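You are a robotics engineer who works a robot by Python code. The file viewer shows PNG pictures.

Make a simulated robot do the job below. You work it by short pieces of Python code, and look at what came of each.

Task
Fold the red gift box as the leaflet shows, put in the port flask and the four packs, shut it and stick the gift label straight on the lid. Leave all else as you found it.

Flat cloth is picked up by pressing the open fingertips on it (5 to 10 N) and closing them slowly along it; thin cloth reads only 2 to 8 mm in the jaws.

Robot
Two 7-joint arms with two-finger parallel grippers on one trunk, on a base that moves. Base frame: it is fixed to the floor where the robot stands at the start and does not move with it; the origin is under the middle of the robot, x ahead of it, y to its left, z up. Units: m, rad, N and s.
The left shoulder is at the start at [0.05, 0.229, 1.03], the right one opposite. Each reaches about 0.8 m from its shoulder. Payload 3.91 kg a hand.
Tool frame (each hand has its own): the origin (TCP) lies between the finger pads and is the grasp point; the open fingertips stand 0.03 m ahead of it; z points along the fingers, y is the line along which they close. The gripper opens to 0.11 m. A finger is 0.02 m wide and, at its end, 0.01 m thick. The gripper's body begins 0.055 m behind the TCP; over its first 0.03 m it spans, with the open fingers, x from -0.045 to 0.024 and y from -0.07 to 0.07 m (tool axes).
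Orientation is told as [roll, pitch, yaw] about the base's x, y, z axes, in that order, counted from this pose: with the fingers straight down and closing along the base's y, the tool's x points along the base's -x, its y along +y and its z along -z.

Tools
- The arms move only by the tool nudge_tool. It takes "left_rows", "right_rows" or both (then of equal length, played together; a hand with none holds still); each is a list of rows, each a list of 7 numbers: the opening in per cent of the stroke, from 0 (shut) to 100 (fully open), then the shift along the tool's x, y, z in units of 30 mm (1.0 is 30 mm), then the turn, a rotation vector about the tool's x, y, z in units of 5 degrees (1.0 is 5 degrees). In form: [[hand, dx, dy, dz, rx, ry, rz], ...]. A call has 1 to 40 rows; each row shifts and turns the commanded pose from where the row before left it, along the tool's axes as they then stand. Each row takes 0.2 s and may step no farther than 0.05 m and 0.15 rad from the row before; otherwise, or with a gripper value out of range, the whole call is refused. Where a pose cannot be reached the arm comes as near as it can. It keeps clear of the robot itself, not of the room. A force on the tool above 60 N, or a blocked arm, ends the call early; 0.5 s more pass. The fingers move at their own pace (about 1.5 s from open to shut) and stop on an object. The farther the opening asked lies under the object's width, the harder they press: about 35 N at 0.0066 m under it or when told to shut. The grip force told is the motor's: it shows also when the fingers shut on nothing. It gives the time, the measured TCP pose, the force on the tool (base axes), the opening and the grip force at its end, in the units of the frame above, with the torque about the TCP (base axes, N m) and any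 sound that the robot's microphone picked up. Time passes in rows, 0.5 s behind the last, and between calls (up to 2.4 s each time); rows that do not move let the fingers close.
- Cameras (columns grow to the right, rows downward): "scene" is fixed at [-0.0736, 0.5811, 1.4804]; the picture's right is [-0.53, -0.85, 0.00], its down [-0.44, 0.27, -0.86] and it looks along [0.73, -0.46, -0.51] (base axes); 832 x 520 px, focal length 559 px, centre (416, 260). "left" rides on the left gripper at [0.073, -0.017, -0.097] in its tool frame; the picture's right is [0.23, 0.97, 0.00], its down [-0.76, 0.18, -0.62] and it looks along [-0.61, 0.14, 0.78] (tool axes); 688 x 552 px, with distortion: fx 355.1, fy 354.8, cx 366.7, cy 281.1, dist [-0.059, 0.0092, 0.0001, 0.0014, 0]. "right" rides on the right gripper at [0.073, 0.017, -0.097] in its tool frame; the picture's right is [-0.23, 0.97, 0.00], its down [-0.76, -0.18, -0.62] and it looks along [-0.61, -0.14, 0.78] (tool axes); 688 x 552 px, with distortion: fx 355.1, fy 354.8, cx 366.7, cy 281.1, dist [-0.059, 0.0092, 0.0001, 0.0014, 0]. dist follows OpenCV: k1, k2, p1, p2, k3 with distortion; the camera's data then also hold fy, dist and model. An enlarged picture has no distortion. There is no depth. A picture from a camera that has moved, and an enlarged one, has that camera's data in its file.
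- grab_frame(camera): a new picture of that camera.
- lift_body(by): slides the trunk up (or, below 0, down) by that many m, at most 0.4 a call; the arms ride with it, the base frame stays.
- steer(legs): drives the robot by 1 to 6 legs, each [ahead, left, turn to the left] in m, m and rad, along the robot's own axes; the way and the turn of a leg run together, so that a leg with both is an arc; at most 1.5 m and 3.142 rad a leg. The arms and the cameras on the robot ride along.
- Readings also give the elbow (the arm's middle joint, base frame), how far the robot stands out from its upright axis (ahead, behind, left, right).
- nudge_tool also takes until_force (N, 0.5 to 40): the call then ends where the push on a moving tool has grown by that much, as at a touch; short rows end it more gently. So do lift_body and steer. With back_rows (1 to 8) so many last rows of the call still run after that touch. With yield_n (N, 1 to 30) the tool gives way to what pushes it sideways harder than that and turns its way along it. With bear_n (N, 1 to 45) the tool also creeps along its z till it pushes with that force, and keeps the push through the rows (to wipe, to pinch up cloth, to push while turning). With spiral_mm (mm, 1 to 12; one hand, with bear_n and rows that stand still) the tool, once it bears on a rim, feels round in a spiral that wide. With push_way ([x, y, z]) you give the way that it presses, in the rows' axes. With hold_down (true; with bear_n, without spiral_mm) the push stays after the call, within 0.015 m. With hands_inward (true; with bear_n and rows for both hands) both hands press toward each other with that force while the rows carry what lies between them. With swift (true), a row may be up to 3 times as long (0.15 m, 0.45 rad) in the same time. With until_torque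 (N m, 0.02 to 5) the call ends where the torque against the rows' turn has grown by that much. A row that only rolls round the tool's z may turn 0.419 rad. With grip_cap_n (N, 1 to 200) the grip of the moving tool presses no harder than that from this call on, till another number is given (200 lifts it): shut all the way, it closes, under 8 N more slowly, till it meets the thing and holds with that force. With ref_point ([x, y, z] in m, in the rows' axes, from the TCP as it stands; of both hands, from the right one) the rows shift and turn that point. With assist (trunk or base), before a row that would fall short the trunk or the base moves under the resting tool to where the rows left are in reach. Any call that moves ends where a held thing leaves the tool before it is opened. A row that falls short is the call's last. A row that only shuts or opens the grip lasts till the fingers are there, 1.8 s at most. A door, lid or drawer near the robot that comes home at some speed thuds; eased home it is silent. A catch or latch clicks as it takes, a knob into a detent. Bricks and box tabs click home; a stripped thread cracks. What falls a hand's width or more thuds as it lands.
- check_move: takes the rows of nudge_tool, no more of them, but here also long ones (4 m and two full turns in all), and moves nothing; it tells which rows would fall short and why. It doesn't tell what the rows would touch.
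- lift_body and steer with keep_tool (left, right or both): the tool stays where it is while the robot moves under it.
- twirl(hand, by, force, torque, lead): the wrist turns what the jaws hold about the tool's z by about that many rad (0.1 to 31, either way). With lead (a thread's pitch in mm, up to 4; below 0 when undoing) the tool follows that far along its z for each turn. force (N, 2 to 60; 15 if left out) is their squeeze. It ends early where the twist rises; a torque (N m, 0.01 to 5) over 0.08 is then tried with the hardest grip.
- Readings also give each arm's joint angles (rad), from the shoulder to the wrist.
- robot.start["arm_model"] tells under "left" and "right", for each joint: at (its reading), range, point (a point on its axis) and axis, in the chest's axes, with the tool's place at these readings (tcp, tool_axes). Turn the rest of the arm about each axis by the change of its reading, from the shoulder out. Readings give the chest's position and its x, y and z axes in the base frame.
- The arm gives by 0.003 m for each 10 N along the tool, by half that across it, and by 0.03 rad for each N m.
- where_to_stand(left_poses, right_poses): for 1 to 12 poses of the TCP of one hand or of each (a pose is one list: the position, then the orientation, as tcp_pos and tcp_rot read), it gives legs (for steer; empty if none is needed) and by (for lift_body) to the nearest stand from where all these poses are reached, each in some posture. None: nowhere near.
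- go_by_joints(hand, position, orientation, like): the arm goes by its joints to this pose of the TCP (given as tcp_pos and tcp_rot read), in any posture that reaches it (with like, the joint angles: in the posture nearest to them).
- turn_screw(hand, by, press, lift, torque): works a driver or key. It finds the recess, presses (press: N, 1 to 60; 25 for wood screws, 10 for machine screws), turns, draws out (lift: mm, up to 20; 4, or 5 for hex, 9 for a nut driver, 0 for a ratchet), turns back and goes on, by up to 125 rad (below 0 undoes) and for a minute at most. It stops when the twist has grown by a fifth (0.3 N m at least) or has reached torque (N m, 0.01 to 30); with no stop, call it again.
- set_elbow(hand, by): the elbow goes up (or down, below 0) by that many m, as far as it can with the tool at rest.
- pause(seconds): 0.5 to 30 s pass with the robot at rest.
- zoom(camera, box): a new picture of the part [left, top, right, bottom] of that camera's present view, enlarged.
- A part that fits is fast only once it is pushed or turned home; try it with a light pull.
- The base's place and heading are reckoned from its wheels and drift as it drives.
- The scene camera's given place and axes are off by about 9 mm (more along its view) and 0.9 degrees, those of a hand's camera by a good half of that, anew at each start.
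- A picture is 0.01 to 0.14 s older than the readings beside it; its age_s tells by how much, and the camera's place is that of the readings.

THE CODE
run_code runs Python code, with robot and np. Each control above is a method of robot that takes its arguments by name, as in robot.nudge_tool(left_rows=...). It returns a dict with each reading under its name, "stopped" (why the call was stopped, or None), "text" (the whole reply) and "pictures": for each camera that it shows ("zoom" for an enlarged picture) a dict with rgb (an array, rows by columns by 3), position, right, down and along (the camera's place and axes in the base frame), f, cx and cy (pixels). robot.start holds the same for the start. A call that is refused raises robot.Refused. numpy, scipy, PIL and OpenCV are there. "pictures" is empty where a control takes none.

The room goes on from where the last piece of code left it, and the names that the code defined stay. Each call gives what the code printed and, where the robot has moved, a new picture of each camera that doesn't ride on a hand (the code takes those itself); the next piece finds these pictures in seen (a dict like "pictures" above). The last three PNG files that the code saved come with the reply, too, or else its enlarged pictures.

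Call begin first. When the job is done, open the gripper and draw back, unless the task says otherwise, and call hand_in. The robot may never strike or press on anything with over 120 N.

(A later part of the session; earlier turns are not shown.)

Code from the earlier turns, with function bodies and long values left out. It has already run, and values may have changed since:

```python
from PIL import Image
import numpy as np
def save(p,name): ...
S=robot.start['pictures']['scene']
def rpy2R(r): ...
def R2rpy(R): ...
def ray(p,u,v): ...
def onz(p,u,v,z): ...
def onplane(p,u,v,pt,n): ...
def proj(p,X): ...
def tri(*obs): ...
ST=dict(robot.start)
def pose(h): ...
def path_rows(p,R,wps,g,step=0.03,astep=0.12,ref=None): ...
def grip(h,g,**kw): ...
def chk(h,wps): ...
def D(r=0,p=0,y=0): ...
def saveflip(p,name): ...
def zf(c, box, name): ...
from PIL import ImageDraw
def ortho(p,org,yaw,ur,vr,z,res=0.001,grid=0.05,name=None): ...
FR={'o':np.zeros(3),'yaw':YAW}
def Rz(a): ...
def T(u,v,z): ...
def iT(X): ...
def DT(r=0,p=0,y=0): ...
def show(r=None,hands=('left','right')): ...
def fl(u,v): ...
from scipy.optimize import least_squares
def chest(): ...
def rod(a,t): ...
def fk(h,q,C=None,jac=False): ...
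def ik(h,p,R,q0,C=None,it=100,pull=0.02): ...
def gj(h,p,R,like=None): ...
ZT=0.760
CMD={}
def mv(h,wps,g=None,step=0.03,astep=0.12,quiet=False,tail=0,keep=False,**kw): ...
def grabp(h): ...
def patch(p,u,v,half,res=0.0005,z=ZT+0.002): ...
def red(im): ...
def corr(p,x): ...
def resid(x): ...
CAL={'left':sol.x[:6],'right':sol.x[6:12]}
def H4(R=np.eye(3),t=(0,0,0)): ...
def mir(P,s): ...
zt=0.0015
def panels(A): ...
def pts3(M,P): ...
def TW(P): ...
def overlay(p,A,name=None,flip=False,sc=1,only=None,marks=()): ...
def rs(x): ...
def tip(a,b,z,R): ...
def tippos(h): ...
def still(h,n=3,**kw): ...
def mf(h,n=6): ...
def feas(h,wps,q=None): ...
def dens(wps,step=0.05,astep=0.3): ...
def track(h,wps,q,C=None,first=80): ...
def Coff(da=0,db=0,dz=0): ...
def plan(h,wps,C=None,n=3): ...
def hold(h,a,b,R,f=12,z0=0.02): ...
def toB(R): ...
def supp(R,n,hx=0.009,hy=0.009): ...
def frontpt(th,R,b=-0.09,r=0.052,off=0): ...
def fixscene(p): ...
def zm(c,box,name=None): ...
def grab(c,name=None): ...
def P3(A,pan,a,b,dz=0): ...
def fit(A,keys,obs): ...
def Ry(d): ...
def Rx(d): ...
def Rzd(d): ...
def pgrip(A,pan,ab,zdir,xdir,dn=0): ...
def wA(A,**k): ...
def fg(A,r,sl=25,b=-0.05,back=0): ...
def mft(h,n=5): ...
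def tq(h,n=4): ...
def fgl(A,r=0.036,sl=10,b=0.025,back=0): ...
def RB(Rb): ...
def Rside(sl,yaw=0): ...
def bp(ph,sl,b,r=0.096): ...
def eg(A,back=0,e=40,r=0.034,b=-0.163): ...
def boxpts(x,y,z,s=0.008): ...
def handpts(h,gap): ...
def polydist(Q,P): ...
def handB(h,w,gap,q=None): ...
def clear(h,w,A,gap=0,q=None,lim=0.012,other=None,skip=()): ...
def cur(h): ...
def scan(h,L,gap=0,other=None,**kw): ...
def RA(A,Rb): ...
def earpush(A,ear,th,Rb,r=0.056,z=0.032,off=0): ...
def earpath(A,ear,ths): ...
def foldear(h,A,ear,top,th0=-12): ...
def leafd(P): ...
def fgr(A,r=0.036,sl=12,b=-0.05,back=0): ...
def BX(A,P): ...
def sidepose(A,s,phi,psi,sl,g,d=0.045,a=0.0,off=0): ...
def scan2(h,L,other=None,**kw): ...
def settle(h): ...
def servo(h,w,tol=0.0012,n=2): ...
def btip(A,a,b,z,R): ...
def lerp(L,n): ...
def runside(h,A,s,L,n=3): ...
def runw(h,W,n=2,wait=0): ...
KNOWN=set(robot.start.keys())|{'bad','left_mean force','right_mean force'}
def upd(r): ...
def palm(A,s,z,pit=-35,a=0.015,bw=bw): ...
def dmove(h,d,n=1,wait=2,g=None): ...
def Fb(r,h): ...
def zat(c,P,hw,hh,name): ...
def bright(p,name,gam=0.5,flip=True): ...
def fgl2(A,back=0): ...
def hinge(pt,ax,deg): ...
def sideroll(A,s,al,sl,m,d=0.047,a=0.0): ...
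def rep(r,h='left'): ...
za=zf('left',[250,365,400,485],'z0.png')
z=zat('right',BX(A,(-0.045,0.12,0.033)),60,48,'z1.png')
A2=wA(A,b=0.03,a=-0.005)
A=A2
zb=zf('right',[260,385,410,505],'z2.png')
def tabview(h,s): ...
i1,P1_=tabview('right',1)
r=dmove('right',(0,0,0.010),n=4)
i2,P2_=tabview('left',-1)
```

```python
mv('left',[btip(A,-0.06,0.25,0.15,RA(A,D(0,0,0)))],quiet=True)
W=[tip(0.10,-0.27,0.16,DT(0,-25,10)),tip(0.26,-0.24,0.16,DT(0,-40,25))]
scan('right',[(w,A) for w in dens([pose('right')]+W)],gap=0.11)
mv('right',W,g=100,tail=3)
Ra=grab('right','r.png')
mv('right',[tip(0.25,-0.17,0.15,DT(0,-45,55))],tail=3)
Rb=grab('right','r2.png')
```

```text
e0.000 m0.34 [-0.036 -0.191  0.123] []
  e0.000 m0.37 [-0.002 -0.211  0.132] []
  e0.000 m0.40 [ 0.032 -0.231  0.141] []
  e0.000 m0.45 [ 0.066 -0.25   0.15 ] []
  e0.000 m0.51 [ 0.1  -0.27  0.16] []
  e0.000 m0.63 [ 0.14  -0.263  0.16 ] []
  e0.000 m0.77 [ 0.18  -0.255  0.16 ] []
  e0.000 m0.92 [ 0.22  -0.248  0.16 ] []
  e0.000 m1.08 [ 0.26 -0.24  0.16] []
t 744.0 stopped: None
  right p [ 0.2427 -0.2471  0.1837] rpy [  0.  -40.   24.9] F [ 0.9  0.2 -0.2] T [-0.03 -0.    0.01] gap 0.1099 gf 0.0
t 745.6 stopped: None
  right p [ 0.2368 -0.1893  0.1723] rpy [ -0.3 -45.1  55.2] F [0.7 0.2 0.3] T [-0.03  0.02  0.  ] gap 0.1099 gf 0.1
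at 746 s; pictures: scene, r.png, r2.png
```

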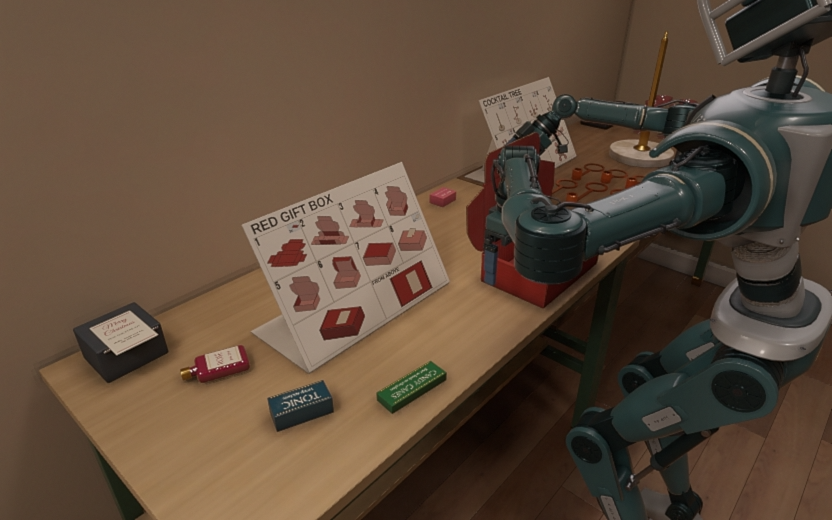

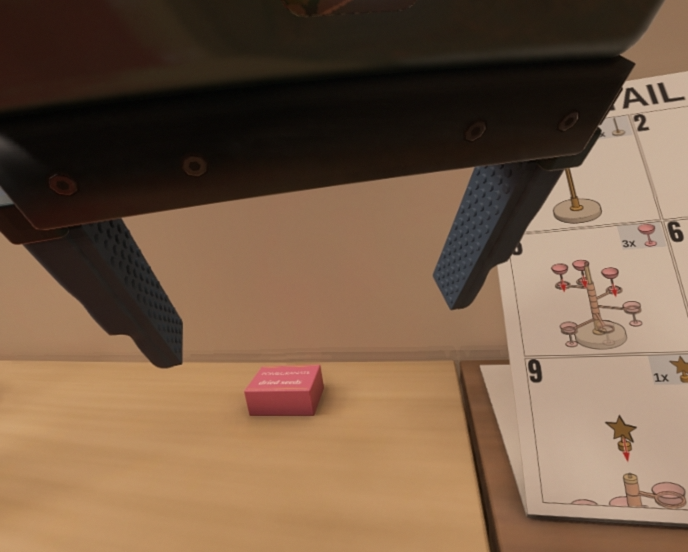

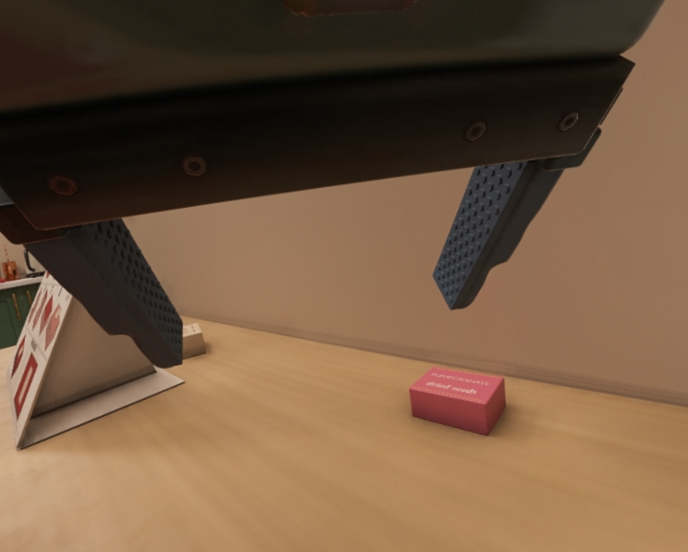

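```python
def cub(x,s):
    a,b,yaw,W,L,H=x; v=Rzd(yaw)@np.array([s[0]*W/2,s[1]*L/2,0]); return np.array([a+v[0],b+v[1],s[2]*H])
def fitcub(x0,obs,fix=None):
    idx=[i for i in range(6) if not fix or i not in fix]
    def full(y):
        x=np.array(x0,float);x[idx]=y;return x
    def f(y):
        x=full(y);e=[]
        for p,flp,s,px in obs:
            H,W=p['rgb'].shape[:2]
            if flp: px=(W-1-px[0],H-1-px[1])
            e.append(proj(p,T(*cub(x,s)))[0]-px)
        return np.ravel(e)
    s=least_squares(f,np.array(x0,float)[idx],x_scale=np.array([.001,.001,1,.001,.001,.001])[idx]);x=full(s.x)
    print('a,b,yaw,W,L,H',x,'res',np.round(s.fun,0));return x
def drawcub(p,xs,name,flip=True,im=None):
    im=im or Image.fromarray(np.asarray(p['rgb']).astype(np.uint8));d=ImageDraw.Draw(im)
    for x in xs:
        c=[(1,1),(1,-1),(-1,-1),(-1,1)]
        E=[((*c[i],z),(*c[(i+1)%4],z)) for i in range(4) for z in(0,1)]+[((*k,0),(*k,1)) for k in c]
        for s1,s2 in E: d.line([tuple(q) for q in proj(p,TW(np.linspace(cub(x,s1),cub(x,s2),4)))],fill=(0,255,255))
    (im.rotate(180) if flip else im).save(name)
POM=fitcub([0.45,-0.135,0,0.045,0.07,0.03],[(Rb,1,(-1,1,1),(410,389)),(Rb,1,(-1,-1,1),(486,403)),(Rb,1,(1,-1,1),(504,378)),(Rb,1,(1,1,1),(433,366)),(Rb,1,(-1,1,0),(413,416)),(Rb,1,(-1,-1,0),(488,435)),(Rb,1,(1,-1,0),(506,407)),
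(Ra,1,(-1,1,1),(245,391)),(Ra,1,(-1,-1,1),(309,390)),(Ra,1,(1,-1,1),(321,365)),(Ra,1,(1,1,1),(258,365)),(Ra,1,(-1,1,0),(249,415)),(Ra,1,(-1,-1,0),(312,416))])
print('back edge',iT(onz(Rb,*fl(400,357),ZT)),iT(onz(Rb,*fl(680,405),ZT)),'leaflet base',iT(onz(Rb,*fl(185,382),ZT)),iT(onz(Rb,*fl(19,448),ZT)))
mv('right',[tip(0.29,-0.13,0.17,DT(0,-45,78))],tail=3)
Rc=grab('right','r2.png');Zj=zat('right',(0.405,0.355,0.02),60,48,'z0.png')
```

```text
a,b,yaw,W,L,H [ 0.4357 -0.1313  3.6526  0.0495  0.0684  0.0284] res [ 1.  1.  0. -1.  0.  0.  0. -1.  0.  0. -0. -1.  0.  0.  1.  0.  0.  0.
  2.  0. -3. -1. -0.  0. -1.  1.]
back edge [ 0.5209 -0.0106  0.    ] [ 0.5254 -0.2822  0.    ] leaflet base [0.3206 0.2129 0.    ] [0.1305 0.22   0.    ]
t 747.3 stopped: None
  right p [ 0.2848 -0.1513  0.1902] rpy [  0.2 -44.9  77.3] F [-0.4 -0.1  0.9] T [-0.04 -0.03  0.  ] gap 0.1099 gf 0.1
at 747 s; pictures: scene, r2.png, z0.png
```

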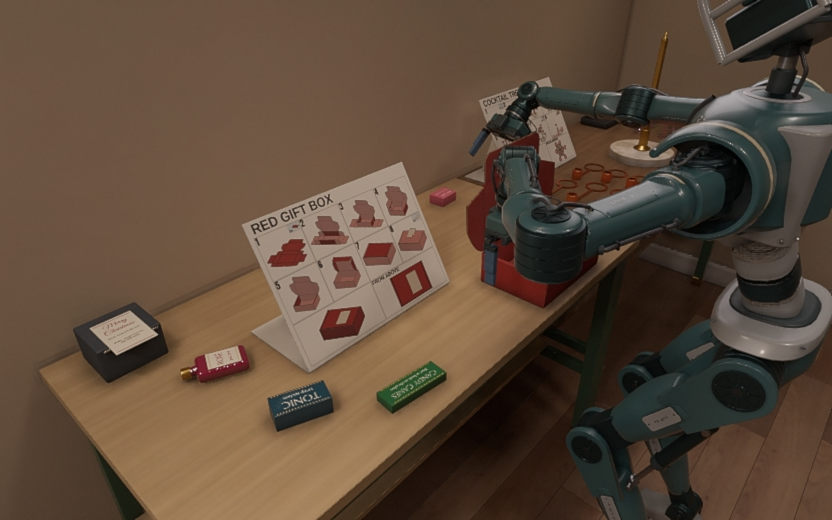

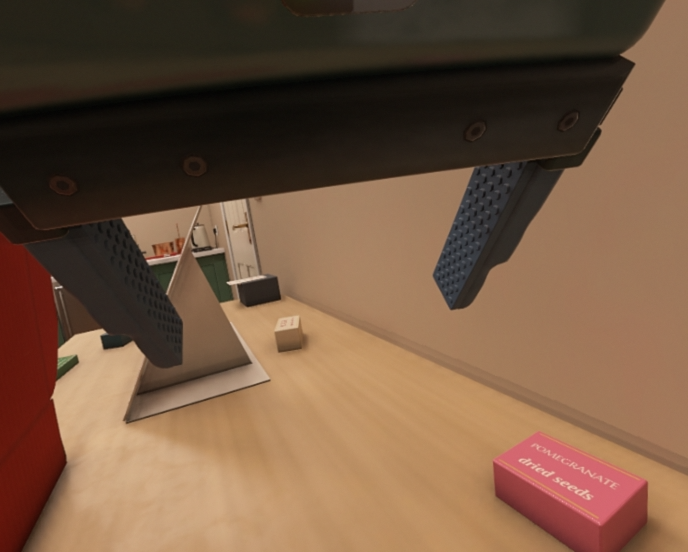

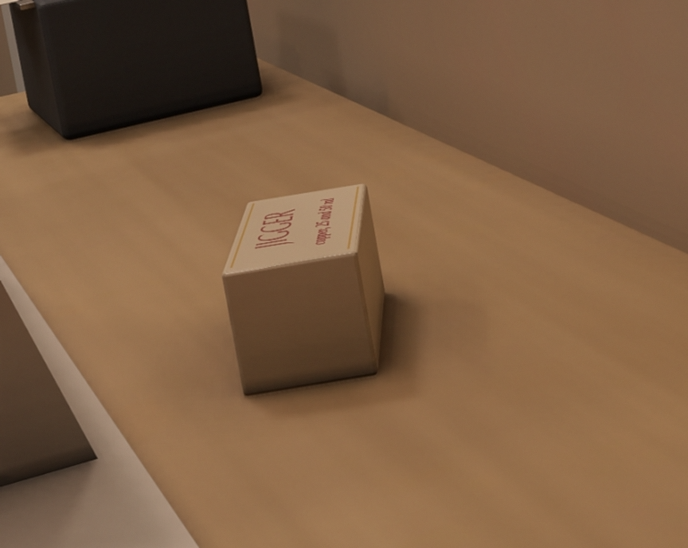

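```python
JIG=fitcub([0.40,0.355,-15,0.045,0.07,0.045],[(Zj,1,(-1,-1,1),(222,275)),(Zj,1,(1,-1,1),(358,255)),(Zj,1,(1,1,1),(365,184)),(Zj,1,(-1,1,1),(248,202)),(Zj,1,(-1,-1,0),(245,394)),(Zj,1,(1,-1,0),(378,374)),(Zj,1,(1,1,0),(385,294))])
print('leaflet',iT(onz(Rc,*fl(270,380),ZT)),iT(onz(Rc,*fl(125,422),ZT)))
print('dispenser',iT(onz(Zj,*fl(68,138),ZT)),iT(onz(Zj,*fl(262,95),ZT)))
Z1=zm('scene',[255,350,455,440],'z0.png');Z2=zm('scene',[165,330,265,392],'z1.png');Z3=zm('scene',[60,295,190,390],'z2.png')
```

```text
a,b,yaw,W,L,H [  0.3919   0.3502 -20.0163   0.041    0.0816   0.0385] res [-1.  0.  1.  2. -1. -1.  0. -2.  0. -2.  0. -0.  0.  2.]
leaflet [0.3199 0.2132 0.    ] [0.13   0.2165 0.    ]
dispenser [0.3829 0.7827 0.    ] [0.4877 0.778  0.    ]
at 747 s; pictures: z0.png, z1.png, z2.png
```

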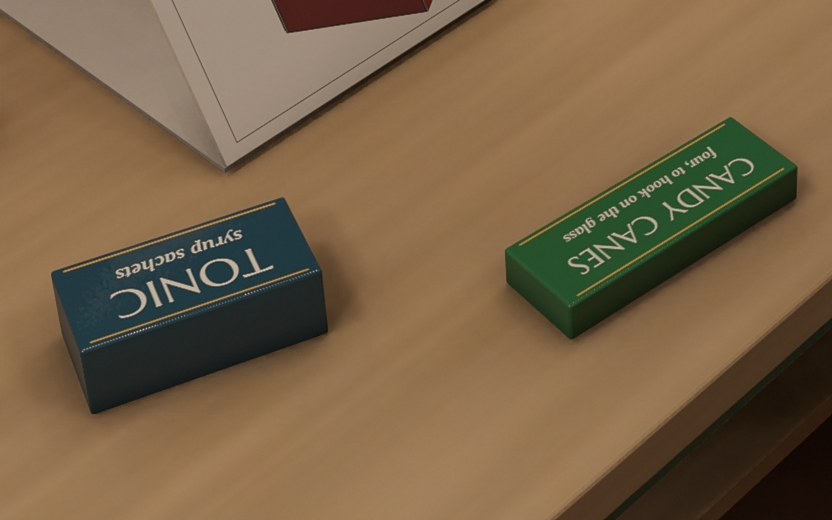

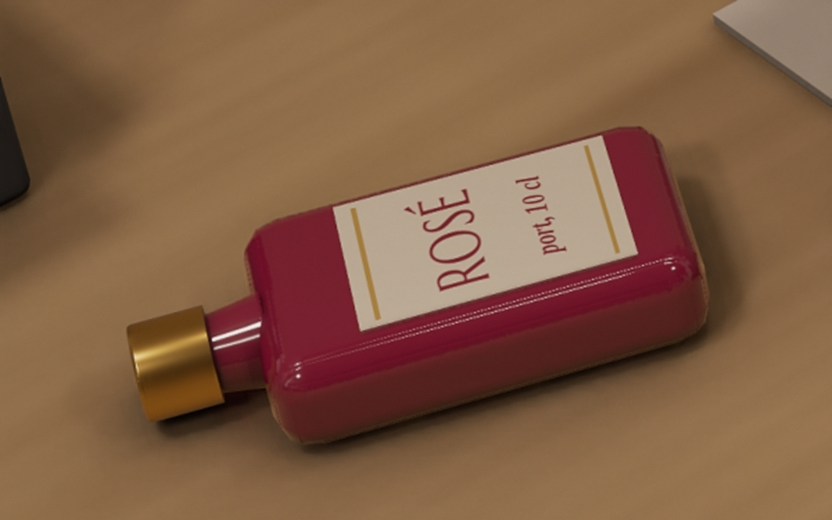

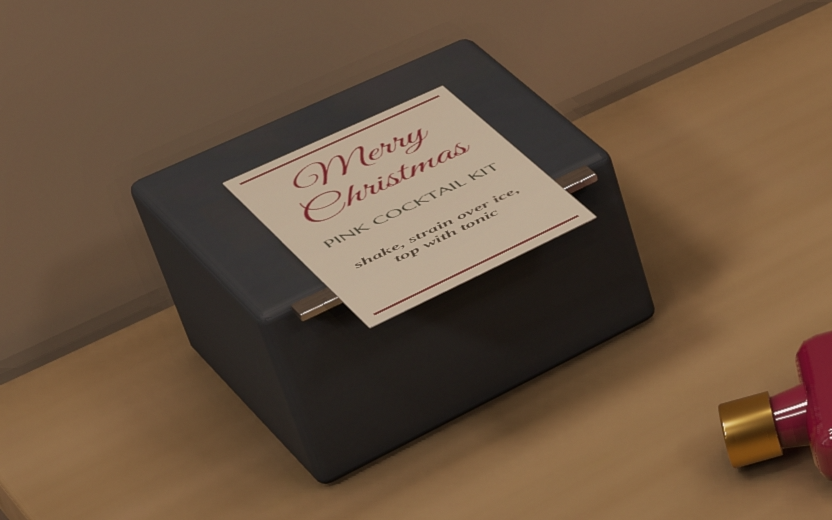

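```python
TON=fitcub([0.07,0.68,-20,0.055,0.10,0.045],[(Z1,0,(1,1,1),(51,271)),(Z1,0,(1,-1,1),(283,198)),(Z1,0,(-1,-1,1),(321,270)),(Z1,0,(-1,1,1),(82,351)),(Z1,0,(-1,1,0),(93,413)),(Z1,0,(-1,-1,0),(328,331))])
CAN=fitcub([-0.03,0.5,-5,0.05,0.14,0.02],[(Z1,0,(1,1,1),(505,250)),(Z1,0,(1,-1,1),(731,117)),(Z1,0,(-1,-1,1),(798,168)),(Z1,0,(-1,1,1),(570,306)),(Z1,0,(-1,1,0),(572,338)),(Z1,0,(-1,-1,0),(797,197)),(Z1,0,(1,1,0),(507,282))])
FLK=fitcub([0.27,0.70,-25,0.06,0.09,0.03],[(Z2,0,(1,1,1),(248,226)),(Z2,0,(1,-1,1),(652,121)),(Z2,0,(-1,-1,1),(703,270)),(Z2,0,(-1,1,1),(272,385)),(Z2,0,(-1,1,0),(292,452)),(Z2,0,(-1,-1,0),(712,332))])
print('cap',iT(onz(Z2,137,372,ZT+0.015)))
DIS=fitcub([0.43,0.84,0,0.1,0.12,0.08],[(Z3,0,(1,1,1),(130,186)),(Z3,0,(1,-1,1),(466,37)),(Z3,0,(-1,-1,1),(611,155)),(Z3,0,(-1,1,1),(265,320)),(Z3,0,(-1,1,0),(323,486)),(Z3,0,(-1,-1,0),(656,315)),(Z3,0,(1,1,0),(191,346))])
for q in[(223,183),(443,86),(597,216),(370,328)]: print(iT(onz(Z3,*q,ZT+DIS[5]+0.001)))
print(iT(onz(Z1,227,170,ZT)),iT(onz(fixscene(corr(S,CAL['scene'])),39,370,ZT)))
```

```text
a,b,yaw,W,L,H [  0.0682   0.7015 -21.8212   0.0484   0.0983   0.0342] res [ 1.  1.  0. -1. -0.  0. -0.  0. -0. -0. -1.  0.]
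a,b,yaw,W,L,H [-0.0378  0.5344 -7.4152  0.0436  0.1284  0.0179] res [ 0. -0.  0.  0. -0. -1.  0.  1. -1.  1. -0.  0.  0. -1.]
a,b,yaw,W,L,H [  0.2727   0.7278 -23.6701   0.0585   0.0915   0.0189] res [-2.  1.  3. -1. -3. -1.  2.  1. -0. -1.  1.  1.]
cap [0.2956 0.7975 0.015 ]
a,b,yaw,W,L,H [0.4458 0.8345 0.3768 0.1087 0.1177 0.0713] res [-1. -1.  0.  1. -1.  0. -2.  0.  2. -0.  1. -1.  1. -0.]
[0.4752 0.8719 0.0723]
[0.4753 0.7958 0.0723]
[0.361  0.7954 0.0723]
[0.3598 0.872  0.0723]
[0.1361 0.63   0.    ] [0.528  0.9643 0.    ]
at 747 s; pictures: none, as the robot has not moved
```

```python
f1=iT(onz(Zj,*fl(96,458),ZT+0.003));f2=iT(onz(Rc,*fl(140,394),ZT+0.003));print(f1,f2)
n=Rz(FR['yaw'])[:,1]
print('strut top',iT(onplane(Rc,*fl(190,246),T(*f1),n)),'board edge',iT(onplane(Rc,*fl(200,206),T(0,0.215,0),n)),iT(onplane(Rc,*fl(168,290),T(0,0.215,0),n)))
def wts(h,ws):
    r=robot.where_to_stand(**{h+'_poses':[[float(x) for x in np.r_[w[0],R2rpy(w[1])]] for w in ws]});print(r['text'])
print(iT(ST['chest position']),ST['stands out'])
for o in [(0,-55,70),(0,-65,60),(0,-65,70)]:
    R=DT(*o);w=(T(0.383,0.325,0.026),R);print(o,iT(w[0]-0.19*R[:,2]))
    wts('right',[w]);wts('left',[w])
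wts('right',[(T(0.435,-0.131,0.03),DT(0,-50,3))])
```

```text
[0.3093 0.2975 0.003 ] [0.1408 0.2924 0.003 ]
strut top [0.2529 0.2975 0.2037] board edge [0.2733 0.215  0.2525] [0.2147 0.215  0.1542]
[-0.3977 -0.0155  0.3826] [0.755, 0.295, 0.591, 0.323]
(0, -55, 70) [0.3298 0.1787 0.135 ]
legs: [[0.075, 0.075, 0.0], [0.0, 0.0, 1.047]]
by: -0.2
legs: [[0.075, 0.0, 0.0], [0.0, 0.0, -0.524]]
by: -0.2
(0, -65, 60) [0.2969 0.1759 0.1063]
legs: [[0.075, 0.225, 0.0], [0.0, 0.0, 0.524]]
by: -0.2
legs: [[0.075, 0.0, 0.0], [0.0, 0.0, -0.524]]
by: -0.2
(0, -65, 70) [0.3241 0.1632 0.1063]
legs: [[0.075, 0.075, 0.0], [0.0, 0.0, 1.047]]
by: -0.2
legs: [[0.075, 0.0, 0.0], [0.0, 0.0, -0.524]]
by: -0.3
legs: [[0.15, 0.075, 0.0]]
by: -0.2
at 747 s; pictures: scene
```

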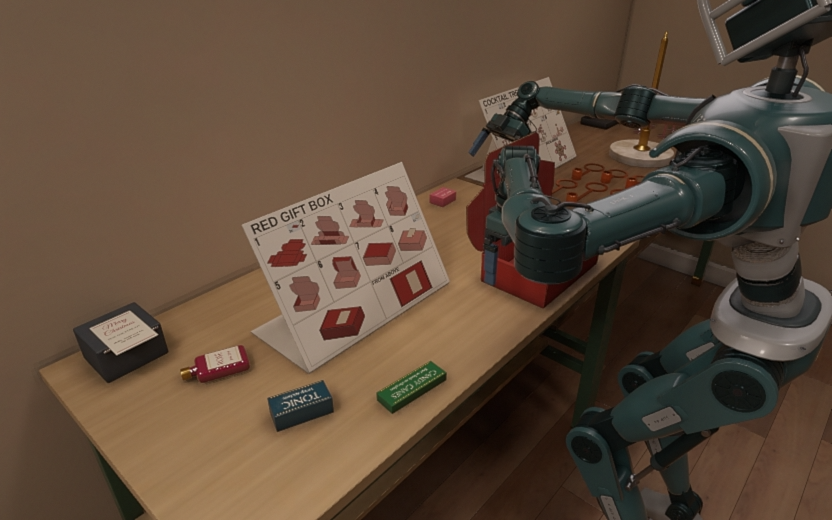

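```python
def Cat(a,b,z,yaw): return (T(a,b,z),Rz(FR['yaw']+np.radians(yaw)))
def leafd(P):
    d=np.array([np.sin(np.radians(29.5)),0,np.cos(np.radians(29.5))]);Q=P-np.array([0.130,0,0])
    s=np.clip(Q@d,0,0.30);b=np.clip(Q[:,1],0.212,0.635)
    d1=np.linalg.norm(Q-s[:,None]*d-np.outer(b,[0,1,0]),axis=1)
    Q2=np.c_[P[:,0],P[:,2],np.maximum(0,np.maximum(0.293-P[:,1],P[:,1]-0.555))+zt]
    d2=polydist(Q2,[(0.135,0),(0.31,0),(0.253,0.205)])
    return np.minimum(d1,d2)
def scanC(h,ws,C,A_,gap,q0=None,lim=0.012):
    q=np.array(ST[h+'_joint angles']) if q0 is None else q0
    for w in ws:
        q,e,m,pts=ik(h,w[0],w[1],q,C,it=60)
        o=handB(h,w,gap);el,wv,sh=iT(pts[3]),iT(pts[5]),iT(pts[1])
        fo=np.linspace(el,wv,12);out=clear(h,w,A_,gap,None,lim=lim)
        dl=leafd(fo).min()-0.045
        dp=min([polydist((np.vstack([fo,np.linspace(sh,el,8)])-M[:3,3])@M[:3,:3],poly).min()-0.06 for M,poly in panels(A_).values()]) if A_ else 9
        print('  e%.3f m%.2f'%(e,m),np.round(iT(w[0]),3),'elbow',np.round(el,2),'wrist',np.round(wv,2),'fore-leaf %.3f box %.3f'%(dl,dp),out,np.round(q,1))
    return q
AP=wA(A,a=-0.012,b=0.30)
C=Cat(-0.37,0.03,0.33,55)
Rp=DT(0,-30,POM[2]);Rj=DT(0,-52,70)
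jc=np.array([JIG[0],JIG[1],0.024])-0.022*np.array([0.34,0.94,0])
Wp=[(T(0.1,-0.13,0.2),DT(0,-20,20)),(T(0.40,-0.131,0.12),Rp),(T(0.43,-0.131,0.035),Rp)]
Wj=[(T(0.34,0.10,0.12),Rj),(T(*(jc+[-0.02,-0.06,0.04])),Rj),(T(*jc),Rj)]
scanC('right',Wp+Wj,C,AP,0.075);
```

```text
e0.014 m0.01 [ 0.1  -0.13  0.2 ] elbow [-0.14 -0.37  0.29] wrist [ 0.05 -0.15  0.38] fore-leaf 0.402 box 0.251 [] [ 1.7  2.6 -1.4  2.5  1.5 -1.6  0.5]
  e0.000 m0.70 [ 0.4   -0.131  0.12 ] elbow [ 0.05 -0.29  0.33] wrist [ 0.31 -0.14  0.28] fore-leaf 0.306 box 0.251 [] [ 1.5  1.9 -1.7  1.5  1.3 -1.   0.7]
  e0.000 m0.86 [ 0.43  -0.131  0.035] elbow [ 0.09 -0.25  0.33] wrist [ 0.34 -0.14  0.2 ] fore-leaf 0.313 box 0.244 ['finger-table:4'] [ 1.2  1.7 -1.7  1.3  1.4 -0.6  0.7]
  e0.000 m0.64 [0.34 0.1  0.12] elbow [ 0.09 -0.25  0.33] wrist [ 0.29 -0.04  0.24] fore-leaf 0.209 box 0.210 [] [ 1.3  1.7 -1.7  1.6  2.2 -0.5 -0.8]
  e0.000 m1.00 [0.364 0.269 0.064] elbow [ 0.15 -0.11  0.27] wrist [0.31 0.13 0.18] fore-leaf 0.064 box 0.133 ['finger-LEAF:16', 'body-LEAF:23'] [ 1.1  1.1 -1.4  1.2  1.9 -0.4 -0.5]
  e0.000 m0.75 [0.384 0.329 0.024] elbow [ 0.13 -0.02  0.21] wrist [0.33 0.19 0.14] fore-leaf 0.048 box 0.082 ['finger-table:-2', 'finger-LEAF:18', 'body-LEAF:-2', 'cam-table:-0'] [ 1.   0.8 -1.1  0.8  1.8 -0.5 -0.7]
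at 747 s; pictures: none, as the robot has not moved
```

```python
Rj=DT(0,-36,72);jc=np.array([JIG[0],JIG[1],0.035])-0.02*np.array([0.34,0.94,0])+0.010*np.array([0.94,-0.34,0])
Wj=[(T(0.37,0.10,0.12),Rj),(T(*(jc+[0.0,-0.06,0.05])),Rj),(T(*(jc+[0,0,0.05])),Rj),(T(*jc),Rj)]
scanC('right',Wj,C,AP,0.075)
mv('right',[tip(0.15,-0.25,0.18,DT(0,-25,20)),tip(-0.08,-0.36,0.2,DT(0,-5,0))],quiet=True)
mv('left',[btip(A,-0.06,0.12,0.12,RA(A,D(0,0,-60))),fgl2(A,0.07)],g=25,quiet=True)
servo('left',fgl2(A,0.07))
La=grab('left');overlay(La,A,'l.png',flip=True,only=['F','Sr','Sl','B','floor'])
mv('left',[fgl2(A)],step=0.015,quiet=True,keep=True)
grip('left',0)
W=[fgl2(wA(A,z=0.012)),fgl2(wA(AP,z=0.012)),fgl2(wA(AP,z=0.001))];chk('left',W)
mv('left',W,step=0.015,keep=True);A=AP
grip('left',25)
mv('left',[fgl2(A,0.08)],quiet=True)
```

```text
e0.000 m0.98 [0.37 0.1  0.12] elbow [ 0.12 -0.21  0.31] wrist [ 0.34 -0.01  0.27] fore-leaf 0.181 box 0.223 [] [ 0.8  1.5 -0.9  1.4  1.9 -0.9 -0.6]
  e0.000 m0.86 [0.394 0.268 0.085] elbow [ 0.14 -0.05  0.24] wrist [0.36 0.16 0.24] fore-leaf 0.051 box 0.113 [] [ 1.1  0.9 -0.9  0.9  1.5 -1.  -0.5]
  e0.000 m0.59 [0.394 0.328 0.085] elbow [0.13 0.02 0.25] wrist [0.36 0.22 0.24] fore-leaf 0.007 box 0.060 [] [ 1.2  0.7 -0.9  0.6  1.4 -1.  -0.6]
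  e0.000 m0.43 [0.394 0.328 0.035] elbow [0.12 0.04 0.23] wrist [0.36 0.22 0.19] fore-leaf 0.015 box 0.036 ['finger-table:5', 'body-LEAF:18'] [ 1.1  0.6 -0.8  0.5  1.4 -0.9 -0.7]
t 758.7 stopped: None
  left p [-0.0883  0.0863  0.0668] rpy [ -0.1 -12.  -90.2] F [0.4 0.3 0.1] T [ 0.02 -0.08  0.  ] gap 0.0026 gf 34.9
every row is in reach
t 763.4 stopped: None
  left p [-0.0971  0.3576  0.0689] rpy [ -0.3 -12.  -90.1] F [ 0.8  0.3 -0.5] T [ 0.06  0.09 -0.01] gap 0.0026 gf 35.0
t 764.1 stopped: None
  left p [-0.0971  0.3576  0.0689] rpy [ -0.3 -12.  -90.1] F [0.4 0.6 0.6] T [ 0.01 -0.01 -0.03] gap 0.0277 gf 0.1
at 765 s; pictures: scene, l.png
```

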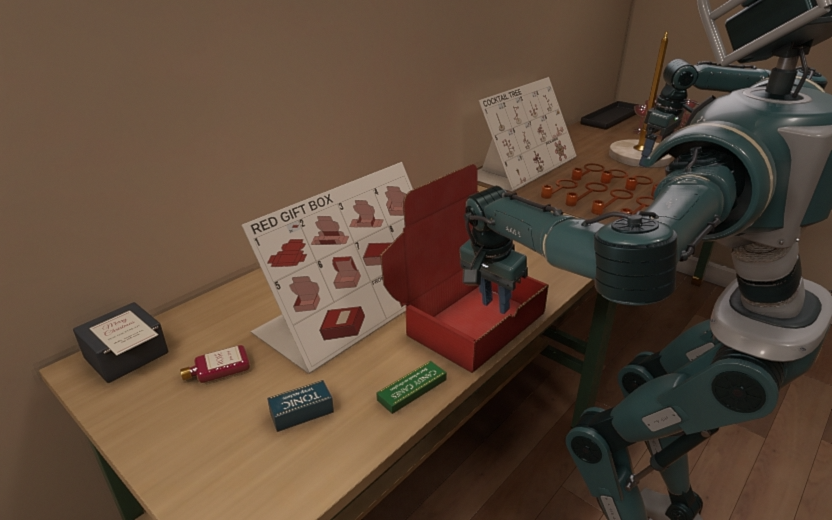

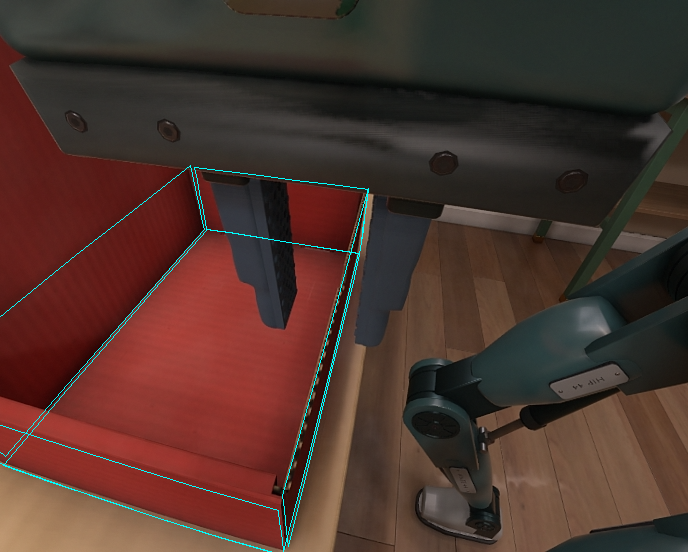

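```python
mv('left',[tip(-0.14,0.40,0.2,DT(0,0,-30))],quiet=True)
W=[tip(-0.2,-0.50,0.17,DT(0,-5,-40))];chk('right',W);feas('right',W)
mv('right',W)
print(iT(ST['chest position']),ST['robot x, y, heading'],iT(ST['right_elbow']))
```

```text
every row is in reach
  err 0.0000 marg 0.18 [ 1.12  2.22 -1.32  2.33  1.62 -1.25  0.84] elbow [-0.51 -0.5   0.46] wrist [-0.21 -0.49  0.39]
t 769.3 stopped: None
  right p [-0.2041 -0.496   0.2003] rpy [ -0.2  -4.9 -40.2] F [-0.3  0.4  0.4] T [-0.01  0.    0.  ] gap 0.1099 gf 0.1
[-0.3994 -0.0154  0.3816] [0.3716, -0.4304, 0.271] [-0.5081 -0.5085  0.4297]
at 769 s; pictures: scene
```

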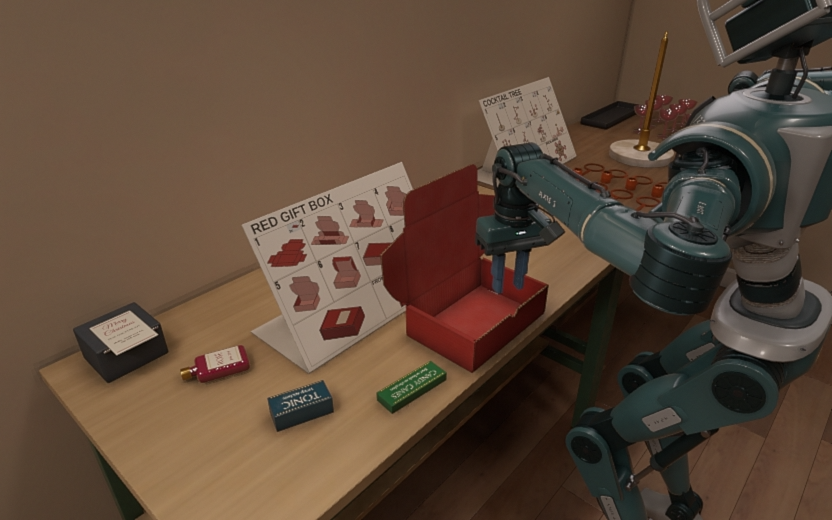

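```python
def basepose():
    x,y,hd=ST['robot x, y, heading'];p=iT([x,y,0]);return p[0],p[1],np.degrees(hd-FR['yaw'])
def goto(a,b,yaw,first='turn',**kw):
    a0,b0,y0=basepose();d=np.array([a-a0,b-b0,0]);t=np.radians(yaw-y0)
    if first=='turn':
        v=Rzd(-yaw)@d;legs=[[0,0,t],[v[0],v[1],0]]
    else:
        v=Rzd(-y0)@d;legs=[[v[0],v[1],0],[0,0,t]]
    legs=[[float(x) for x in l] for l in legs if np.abs(l).max()>0.004]
    r=upd(robot.steer(legs=legs,**kw));CMD.clear();print('base',np.round(basepose(),3),r['stopped'],[x for x in r['text'].split('\n') if 'bump' in x or 'slow' in x]);return r
goto(-0.35,0.0,60)
show();print(iT(ST['chest position']))
mv('right',[(T(0.33,-0.13,0.17),DT(0,-20,5))],tail=3)
Ra=grab('right');drawcub(Ra,[POM],'r.png')
```

```text
base [-0.353 -0.005 60.211] None []
t 773.1 stopped: None
  left p [-0.5888  0.43    0.2268] rpy [ 0.1  0.2 30.9] F [ 0.6 -0.5  0.6] T [-0.01 -0.01  0.02] gap 0.0277 gf 0.1
  right p [ 0.162  -0.0651  0.1991] rpy [-0.4 -4.9 20.5] F [-0.3 -0.8  0.9] T [ 0.   -0.03 -0.01] gap 0.1099 gf 0.0
[-0.3505 -0.0013  0.3819]
t 775.3 stopped: None
  right p [ 0.3308 -0.13    0.1684] rpy [ -0.2 -19.9   5.1] F [ 0.2  0.  -0.3] T [-0.    0.02  0.  ] gap 0.1099 gf 0.0
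at 775 s; pictures: scene, r.png
```

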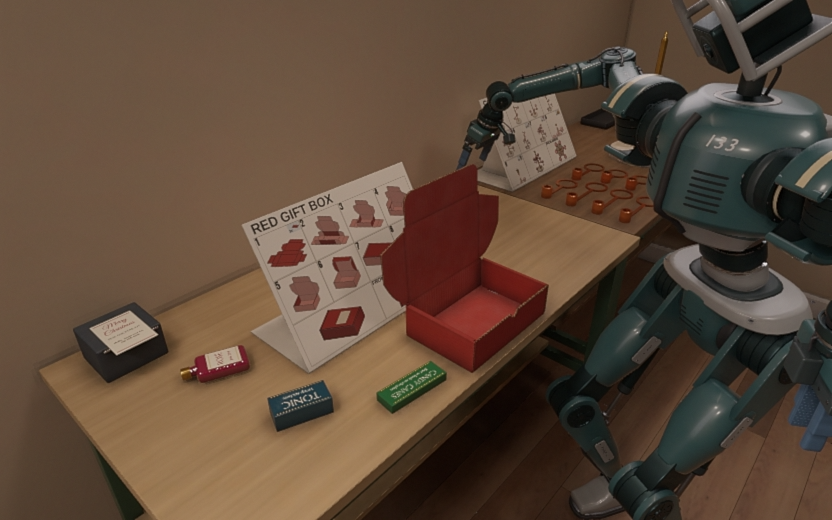

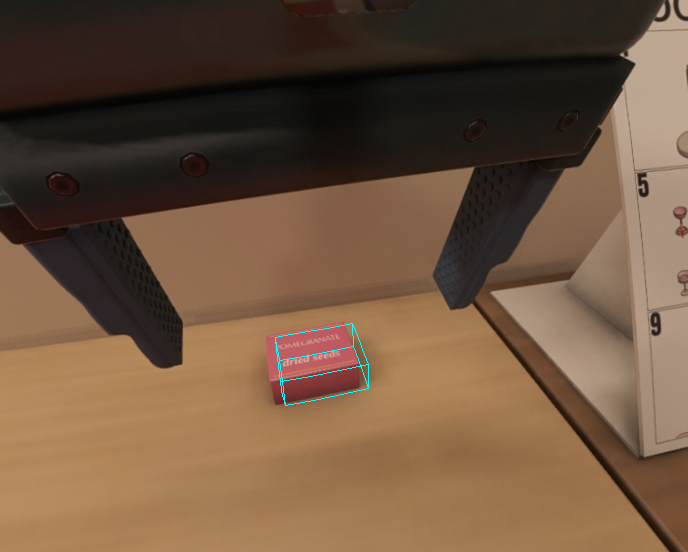

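```python
Za=zat('right',(0.436,-0.125,0.02),70,56,'z0.png')
mv('right',[(T(0.36,0.03,0.17),DT(0,-35,85))],tail=3)
Rb=grab('right','r.png');Zj=zat('right',(0.39,0.35,0.02),60,48,'z1.png')
```

```text
t 778.8 stopped: None
  right p [0.3597 0.0309 0.1729] rpy [ -0.  -35.2  85. ] F [-1.1 -0.1 -0.4] T [-0.   -0.01  0.03] gap 0.1099 gf 0.1
at 779 s; pictures: scene, z0.png, r.png, z1.png
```

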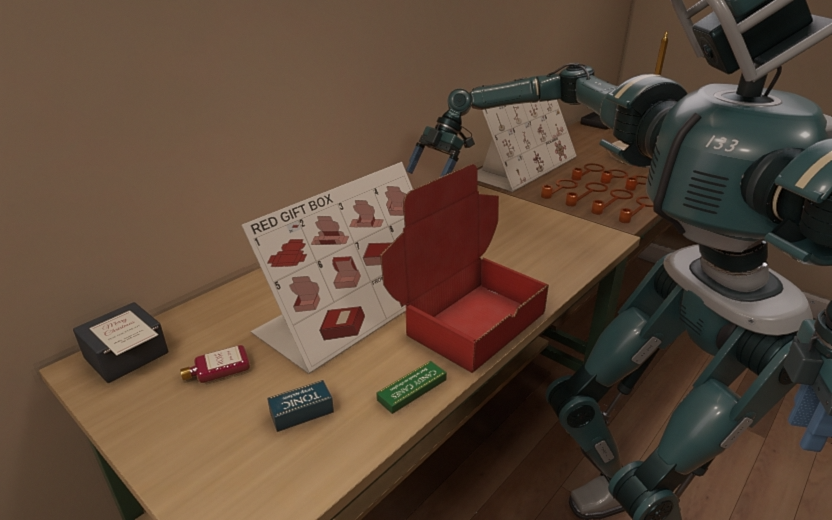

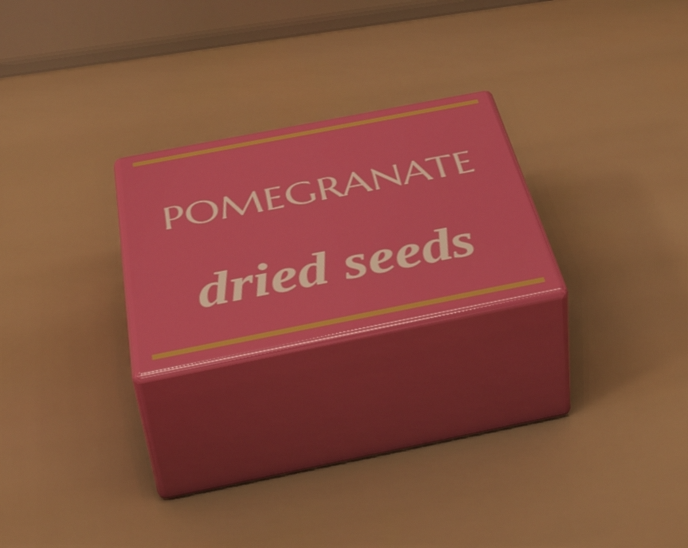

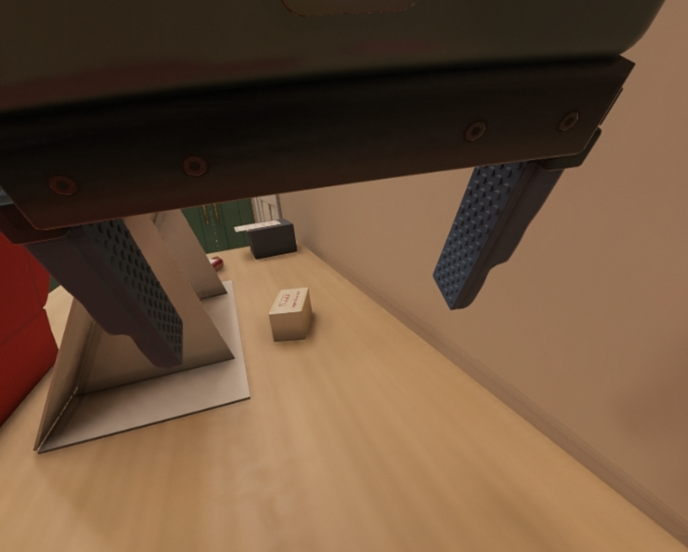

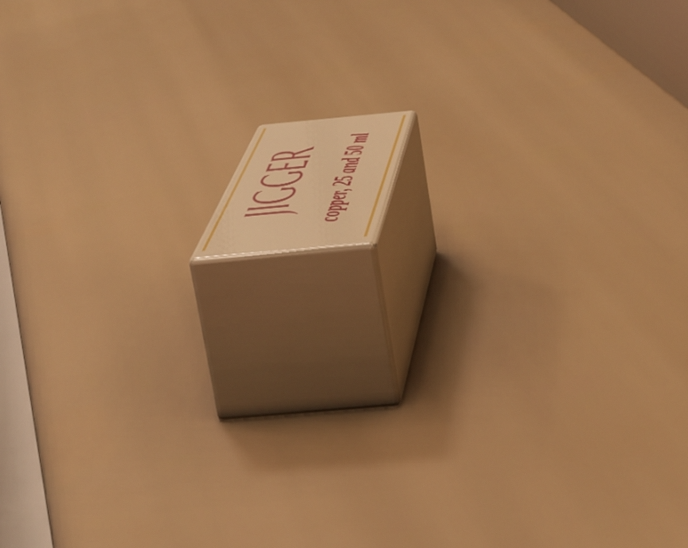

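```python
def reloc(obs):
    o0,y0=FR['o'].copy(),FR['yaw']
    def setx(x): FR['o']=o0+Rz(y0)@np.array([x[0],x[1],0]);FR['yaw']=y0+np.radians(x[2])
    def f(x):
        setx(x);e=[]
        for p,flp,X,px in obs:
            H,W=p['rgb'].shape[:2]
            if flp: px=(W-1-px[0],H-1-px[1])
            e.append((proj(p,T(*X))[0]-px)*355/p['f'])
        return np.r_[np.ravel(e),x[2]/0.7]
    s=least_squares(f,[0,0,0],x_scale=[.001,.001,.1]);setx(s.x);CMD.clear();print('drift',s.x,np.round(s.fun,1))
obp=[((1,1,1),(115,158)),((1,-1,1),(490,91)),((-1,-1,1),(567,288)),((-1,1,1),(133,379)),((-1,1,0),(162,499)),((-1,-1,0),(570,415))]
reloc([(Za,1,cub(POM,s),px) for s,px in obp]+[(Rb,1,(0.320,0.213,0),(250,399)),(Rb,1,(0.130,0.215,0),(38,453))])
POM=fitcub(POM,[(Za,1,s,px) for s,px in obp])
JIG=fitcub(JIG,[(Zj,1,(-1,-1,1),(190,261)),(Zj,1,(1,-1,1),(375,243)),(Zj,1,(1,1,1),(415,110)),(Zj,1,(-1,1,1),(260,124)),(Zj,1,(-1,-1,0),(220,419)),(Zj,1,(1,-1,0),(401,403)),(Zj,1,(1,1,0),(437,254))])
print('strut',iT(onz(Rb,*fl(234,358),ZT+0.003)))
ja=Rzd(JIG[2])@np.array([0,1,0]);jb=Rzd(JIG[2])@np.array([1,0,0])
Rj=DT(0,-43,90+JIG[2]);jc=np.array([JIG[0],JIG[1],0.034])-0.028*ja+0.011*jb
Wj=[(T(*(jc+[-0.01,-0.13,0.05])),Rj),(T(*(jc-0.05*ja+[0,0,0.02])),Rj),(T(*jc),Rj),(T(*(jc+[0,0,0.02])),Rj)]
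for dz in(0,-0.06): print(dz);scanC('right',Wj,Coff(0,0,dz),A,0.075)
chk('right',Wj);
```

```text
drift [0.0005 0.0018 0.7658] [-0.1 -1.6  0.5 -0.8  0.6 -0.8 -0.6 -0.3 -0.1  0.2  0.6  0.9 -1.3 -0.5
 -0.5 -1.4  1.1]
a,b,yaw,W,L,H [ 0.4355 -0.1315  3.3198  0.0502  0.0689  0.0296] res [ 0. -1. -0.  2.  0. -2. -1.  2.  1. -1.  0.  1.]
a,b,yaw,W,L,H [  0.3923   0.3537 -20.4247   0.041    0.0819   0.0393] res [-0.  2.  0.  0. -1. -1.  1. -2. -1. -0.  1. -2. -0.  2.]
strut [0.3083 0.2978 0.003 ]
0
  e0.000 m0.92 [0.383 0.194 0.084] elbow [ 0.17 -0.15  0.34] wrist [0.34 0.07 0.22] fore-leaf 0.112 box 0.187 [] [ 1.1  1.3 -1.5  1.3  1.9 -0.5 -0.5]
  e0.000 m1.03 [0.375 0.277 0.054] elbow [ 0.17 -0.08  0.3 ] wrist [0.33 0.16 0.19] fore-leaf 0.052 box 0.137 ['finger-LEAF:23', 'body-LEAF:23'] [ 1.   1.1 -1.4  1.1  1.7 -0.5 -0.4]
  e0.000 m0.66 [0.393 0.324 0.034] elbow [ 0.15 -0.01  0.26] wrist [0.35 0.2  0.17] fore-leaf 0.036 box 0.089 ['finger-table:5', 'body-LEAF:12'] [ 1.   0.8 -1.1  0.7  1.7 -0.6 -0.6]
  e0.000 m0.73 [0.393 0.324 0.054] elbow [ 0.15 -0.02  0.27] wrist [0.35 0.2  0.19] fore-leaf 0.031 box 0.097 ['body-LEAF:17'] [ 1.   0.8 -1.   0.8  1.6 -0.7 -0.5]
-0.06
  e0.000 m1.03 [0.383 0.194 0.084] elbow [ 0.17 -0.16  0.3 ] wrist [0.34 0.07 0.22] fore-leaf 0.112 box 0.186 [] [ 1.3  1.4 -1.5  1.4  1.8 -0.6 -0.4]
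  e0.000 m1.15 [0.375 0.277 0.054] elbow [ 0.18 -0.09  0.26] wrist [0.33 0.16 0.19] fore-leaf 0.052 box 0.141 ['finger-LEAF:23', 'body-LEAF:23'] [ 1.2  1.1 -1.4  1.2  1.6 -0.6 -0.2]
  e0.000 m0.84 [0.393 0.324 0.034] elbow [ 0.17 -0.03  0.23] wrist [0.35 0.2  0.17] fore-leaf 0.042 box 0.107 ['finger-table:5', 'body-LEAF:12'] [ 1.1  0.9 -1.2  0.9  1.6 -0.7 -0.4]
  e0.000 m0.89 [0.393 0.324 0.054] elbow [ 0.17 -0.03  0.23] wrist [0.35 0.2  0.19] fore-leaf 0.036 box 0.110 ['body-LEAF:17'] [ 1.1  0.9 -1.1  0.9  1.5 -0.7 -0.3]
every row is in reach
at 779 s; pictures: scene
```

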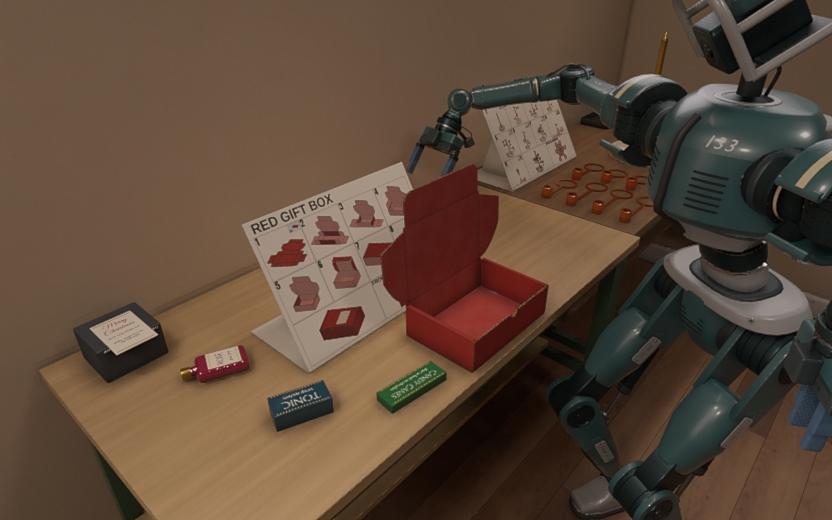

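```python
Wj=[(T(*(jc+[0.005,-0.13,0.06])),Rj),(T(*(jc-0.04*ja+[0.008,0,0.04])),Rj)]
mv('right',Wj,g=70,step=0.02,tail=2)
def realclear(h,A_,lim=0.015): print(clear(h,pose(h),A_,ST[h+'_finger_gap'],np.array(ST[h+'_joint angles']),lim=lim),'elbow',iT(ST[h+'_elbow']),'fore-leaf',round(leafd(cur(h)['fore'][0]).min()-0.045,3))
realclear('right',A)
Ra=grab('right');drawcub(Ra,[JIG],'r.png')
```

```text
t 782.3 stopped: None
  right p [0.3865 0.2857 0.0707] rpy [  0.3 -42.8  69.3] F [-0.7  0.1  0. ] T [-0.01 -0.01  0.02] gap 0.0767 gf 0.1
[] elbow [ 0.1766 -0.0492  0.3408] fore-leaf 0.046
at 782 s; pictures: scene, r.png
```

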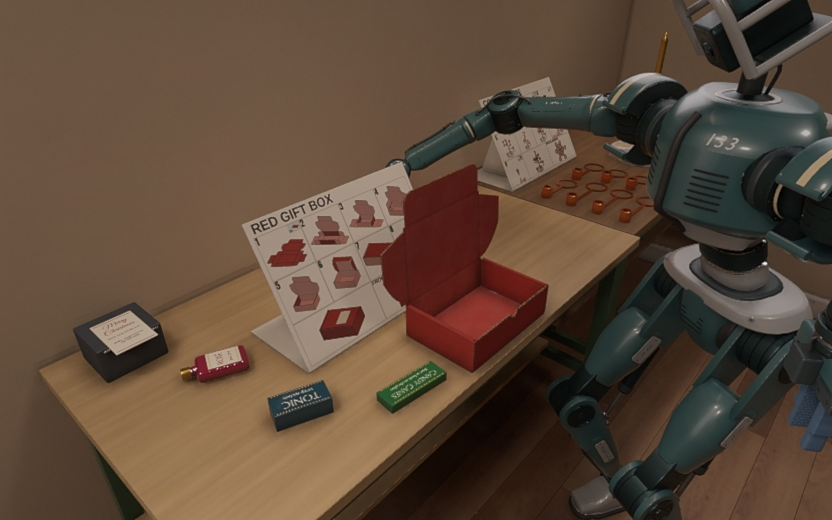

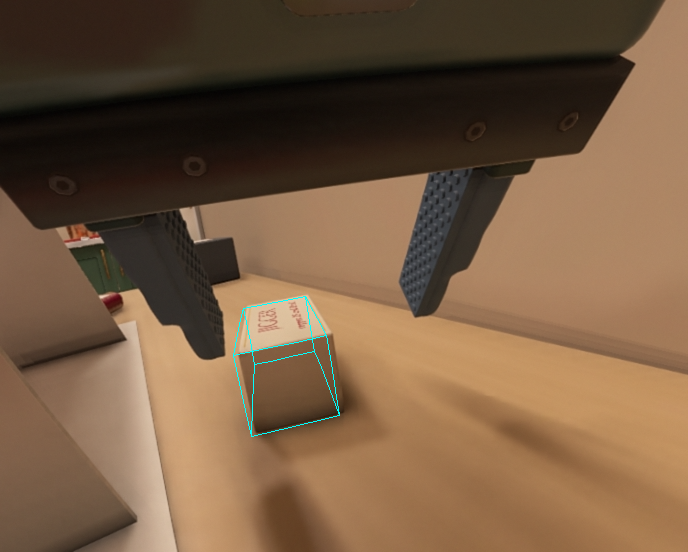

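```python
mv('right',[(T(*(jc+[0.001,0,0.03])),Rj),(T(*jc),Rj)],step=0.01)
grip('right',25,grip_cap_n=15);still('right',3);show(None,('right',))
mv('right',[(T(*(jc+[0.005,0,0.02])),Rj),(T(*(jc+[0.0,-0.16,0.05])),Rj)],step=0.015,keep=True)
Ra=grab('right','r.png')
Rs=DT(0,-43,60)
W=[(T(0.25,0.03,0.09),Rs),(T(0.085,0.03,0.07),Rs),(T(0.085,0.03,0.04),Rs)]
scanC('right',W,None,A,0.04);chk('right',W);
```

```text
t 784.3 stopped: None
  right p [0.3912 0.3203 0.0367] rpy [  0.1 -43.4  69.5] F [-0.3 -0.3  0.6] T [ 0.02 -0.01  0.01] gap 0.0767 gf 0.1
t 786.4 stopped: None
  right p [0.3912 0.3206 0.0369] rpy [ -0.2 -43.3  69.8] F [ 0.5 -0.1  0.2] T [0.02 0.01 0.01] gap 0.0417 gf 12.7
t 787.1 stopped: None
  right p [0.3911 0.3206 0.0369] rpy [ -0.2 -43.3  69.8] F [ 0.2 -0.4  0.6] T [0.   0.01 0.02] gap 0.0413 gf 12.8
t 790.2 stopped: None
  right p [0.3943 0.1641 0.0867] rpy [ -0.2 -43.2  69.8] F [-0.   0.2 -0.7] T [ 0.    0.   -0.01] gap 0.0413 gf 12.7
  e0.000 m0.46 [0.25 0.03 0.09] elbow [ 0.08 -0.3   0.41] wrist [ 0.19 -0.08  0.23] fore-leaf 0.256 box 0.172 [] [ 1.2  1.9 -1.9  2.   0.8 -0.2  0.6]
  e0.000 m0.01 [0.085 0.03  0.07 ] elbow [ 0.07 -0.31  0.4 ] wrist [ 0.02 -0.08  0.21] fore-leaf 0.310 box 0.147 [] [ 1.3  2.  -2.3  2.5 -0.3 -0.6  1.6]
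  e0.000 m0.10 [0.085 0.03  0.04 ] elbow [ 0.12 -0.25  0.4 ] wrist [ 0.02 -0.08  0.18] fore-leaf 0.302 box 0.147 ['finger-table:11'] [ 0.7  1.7 -1.9  2.4 -0.6 -0.7  2. ]
every row is in reach
at 790 s; pictures: scene, r.png
```

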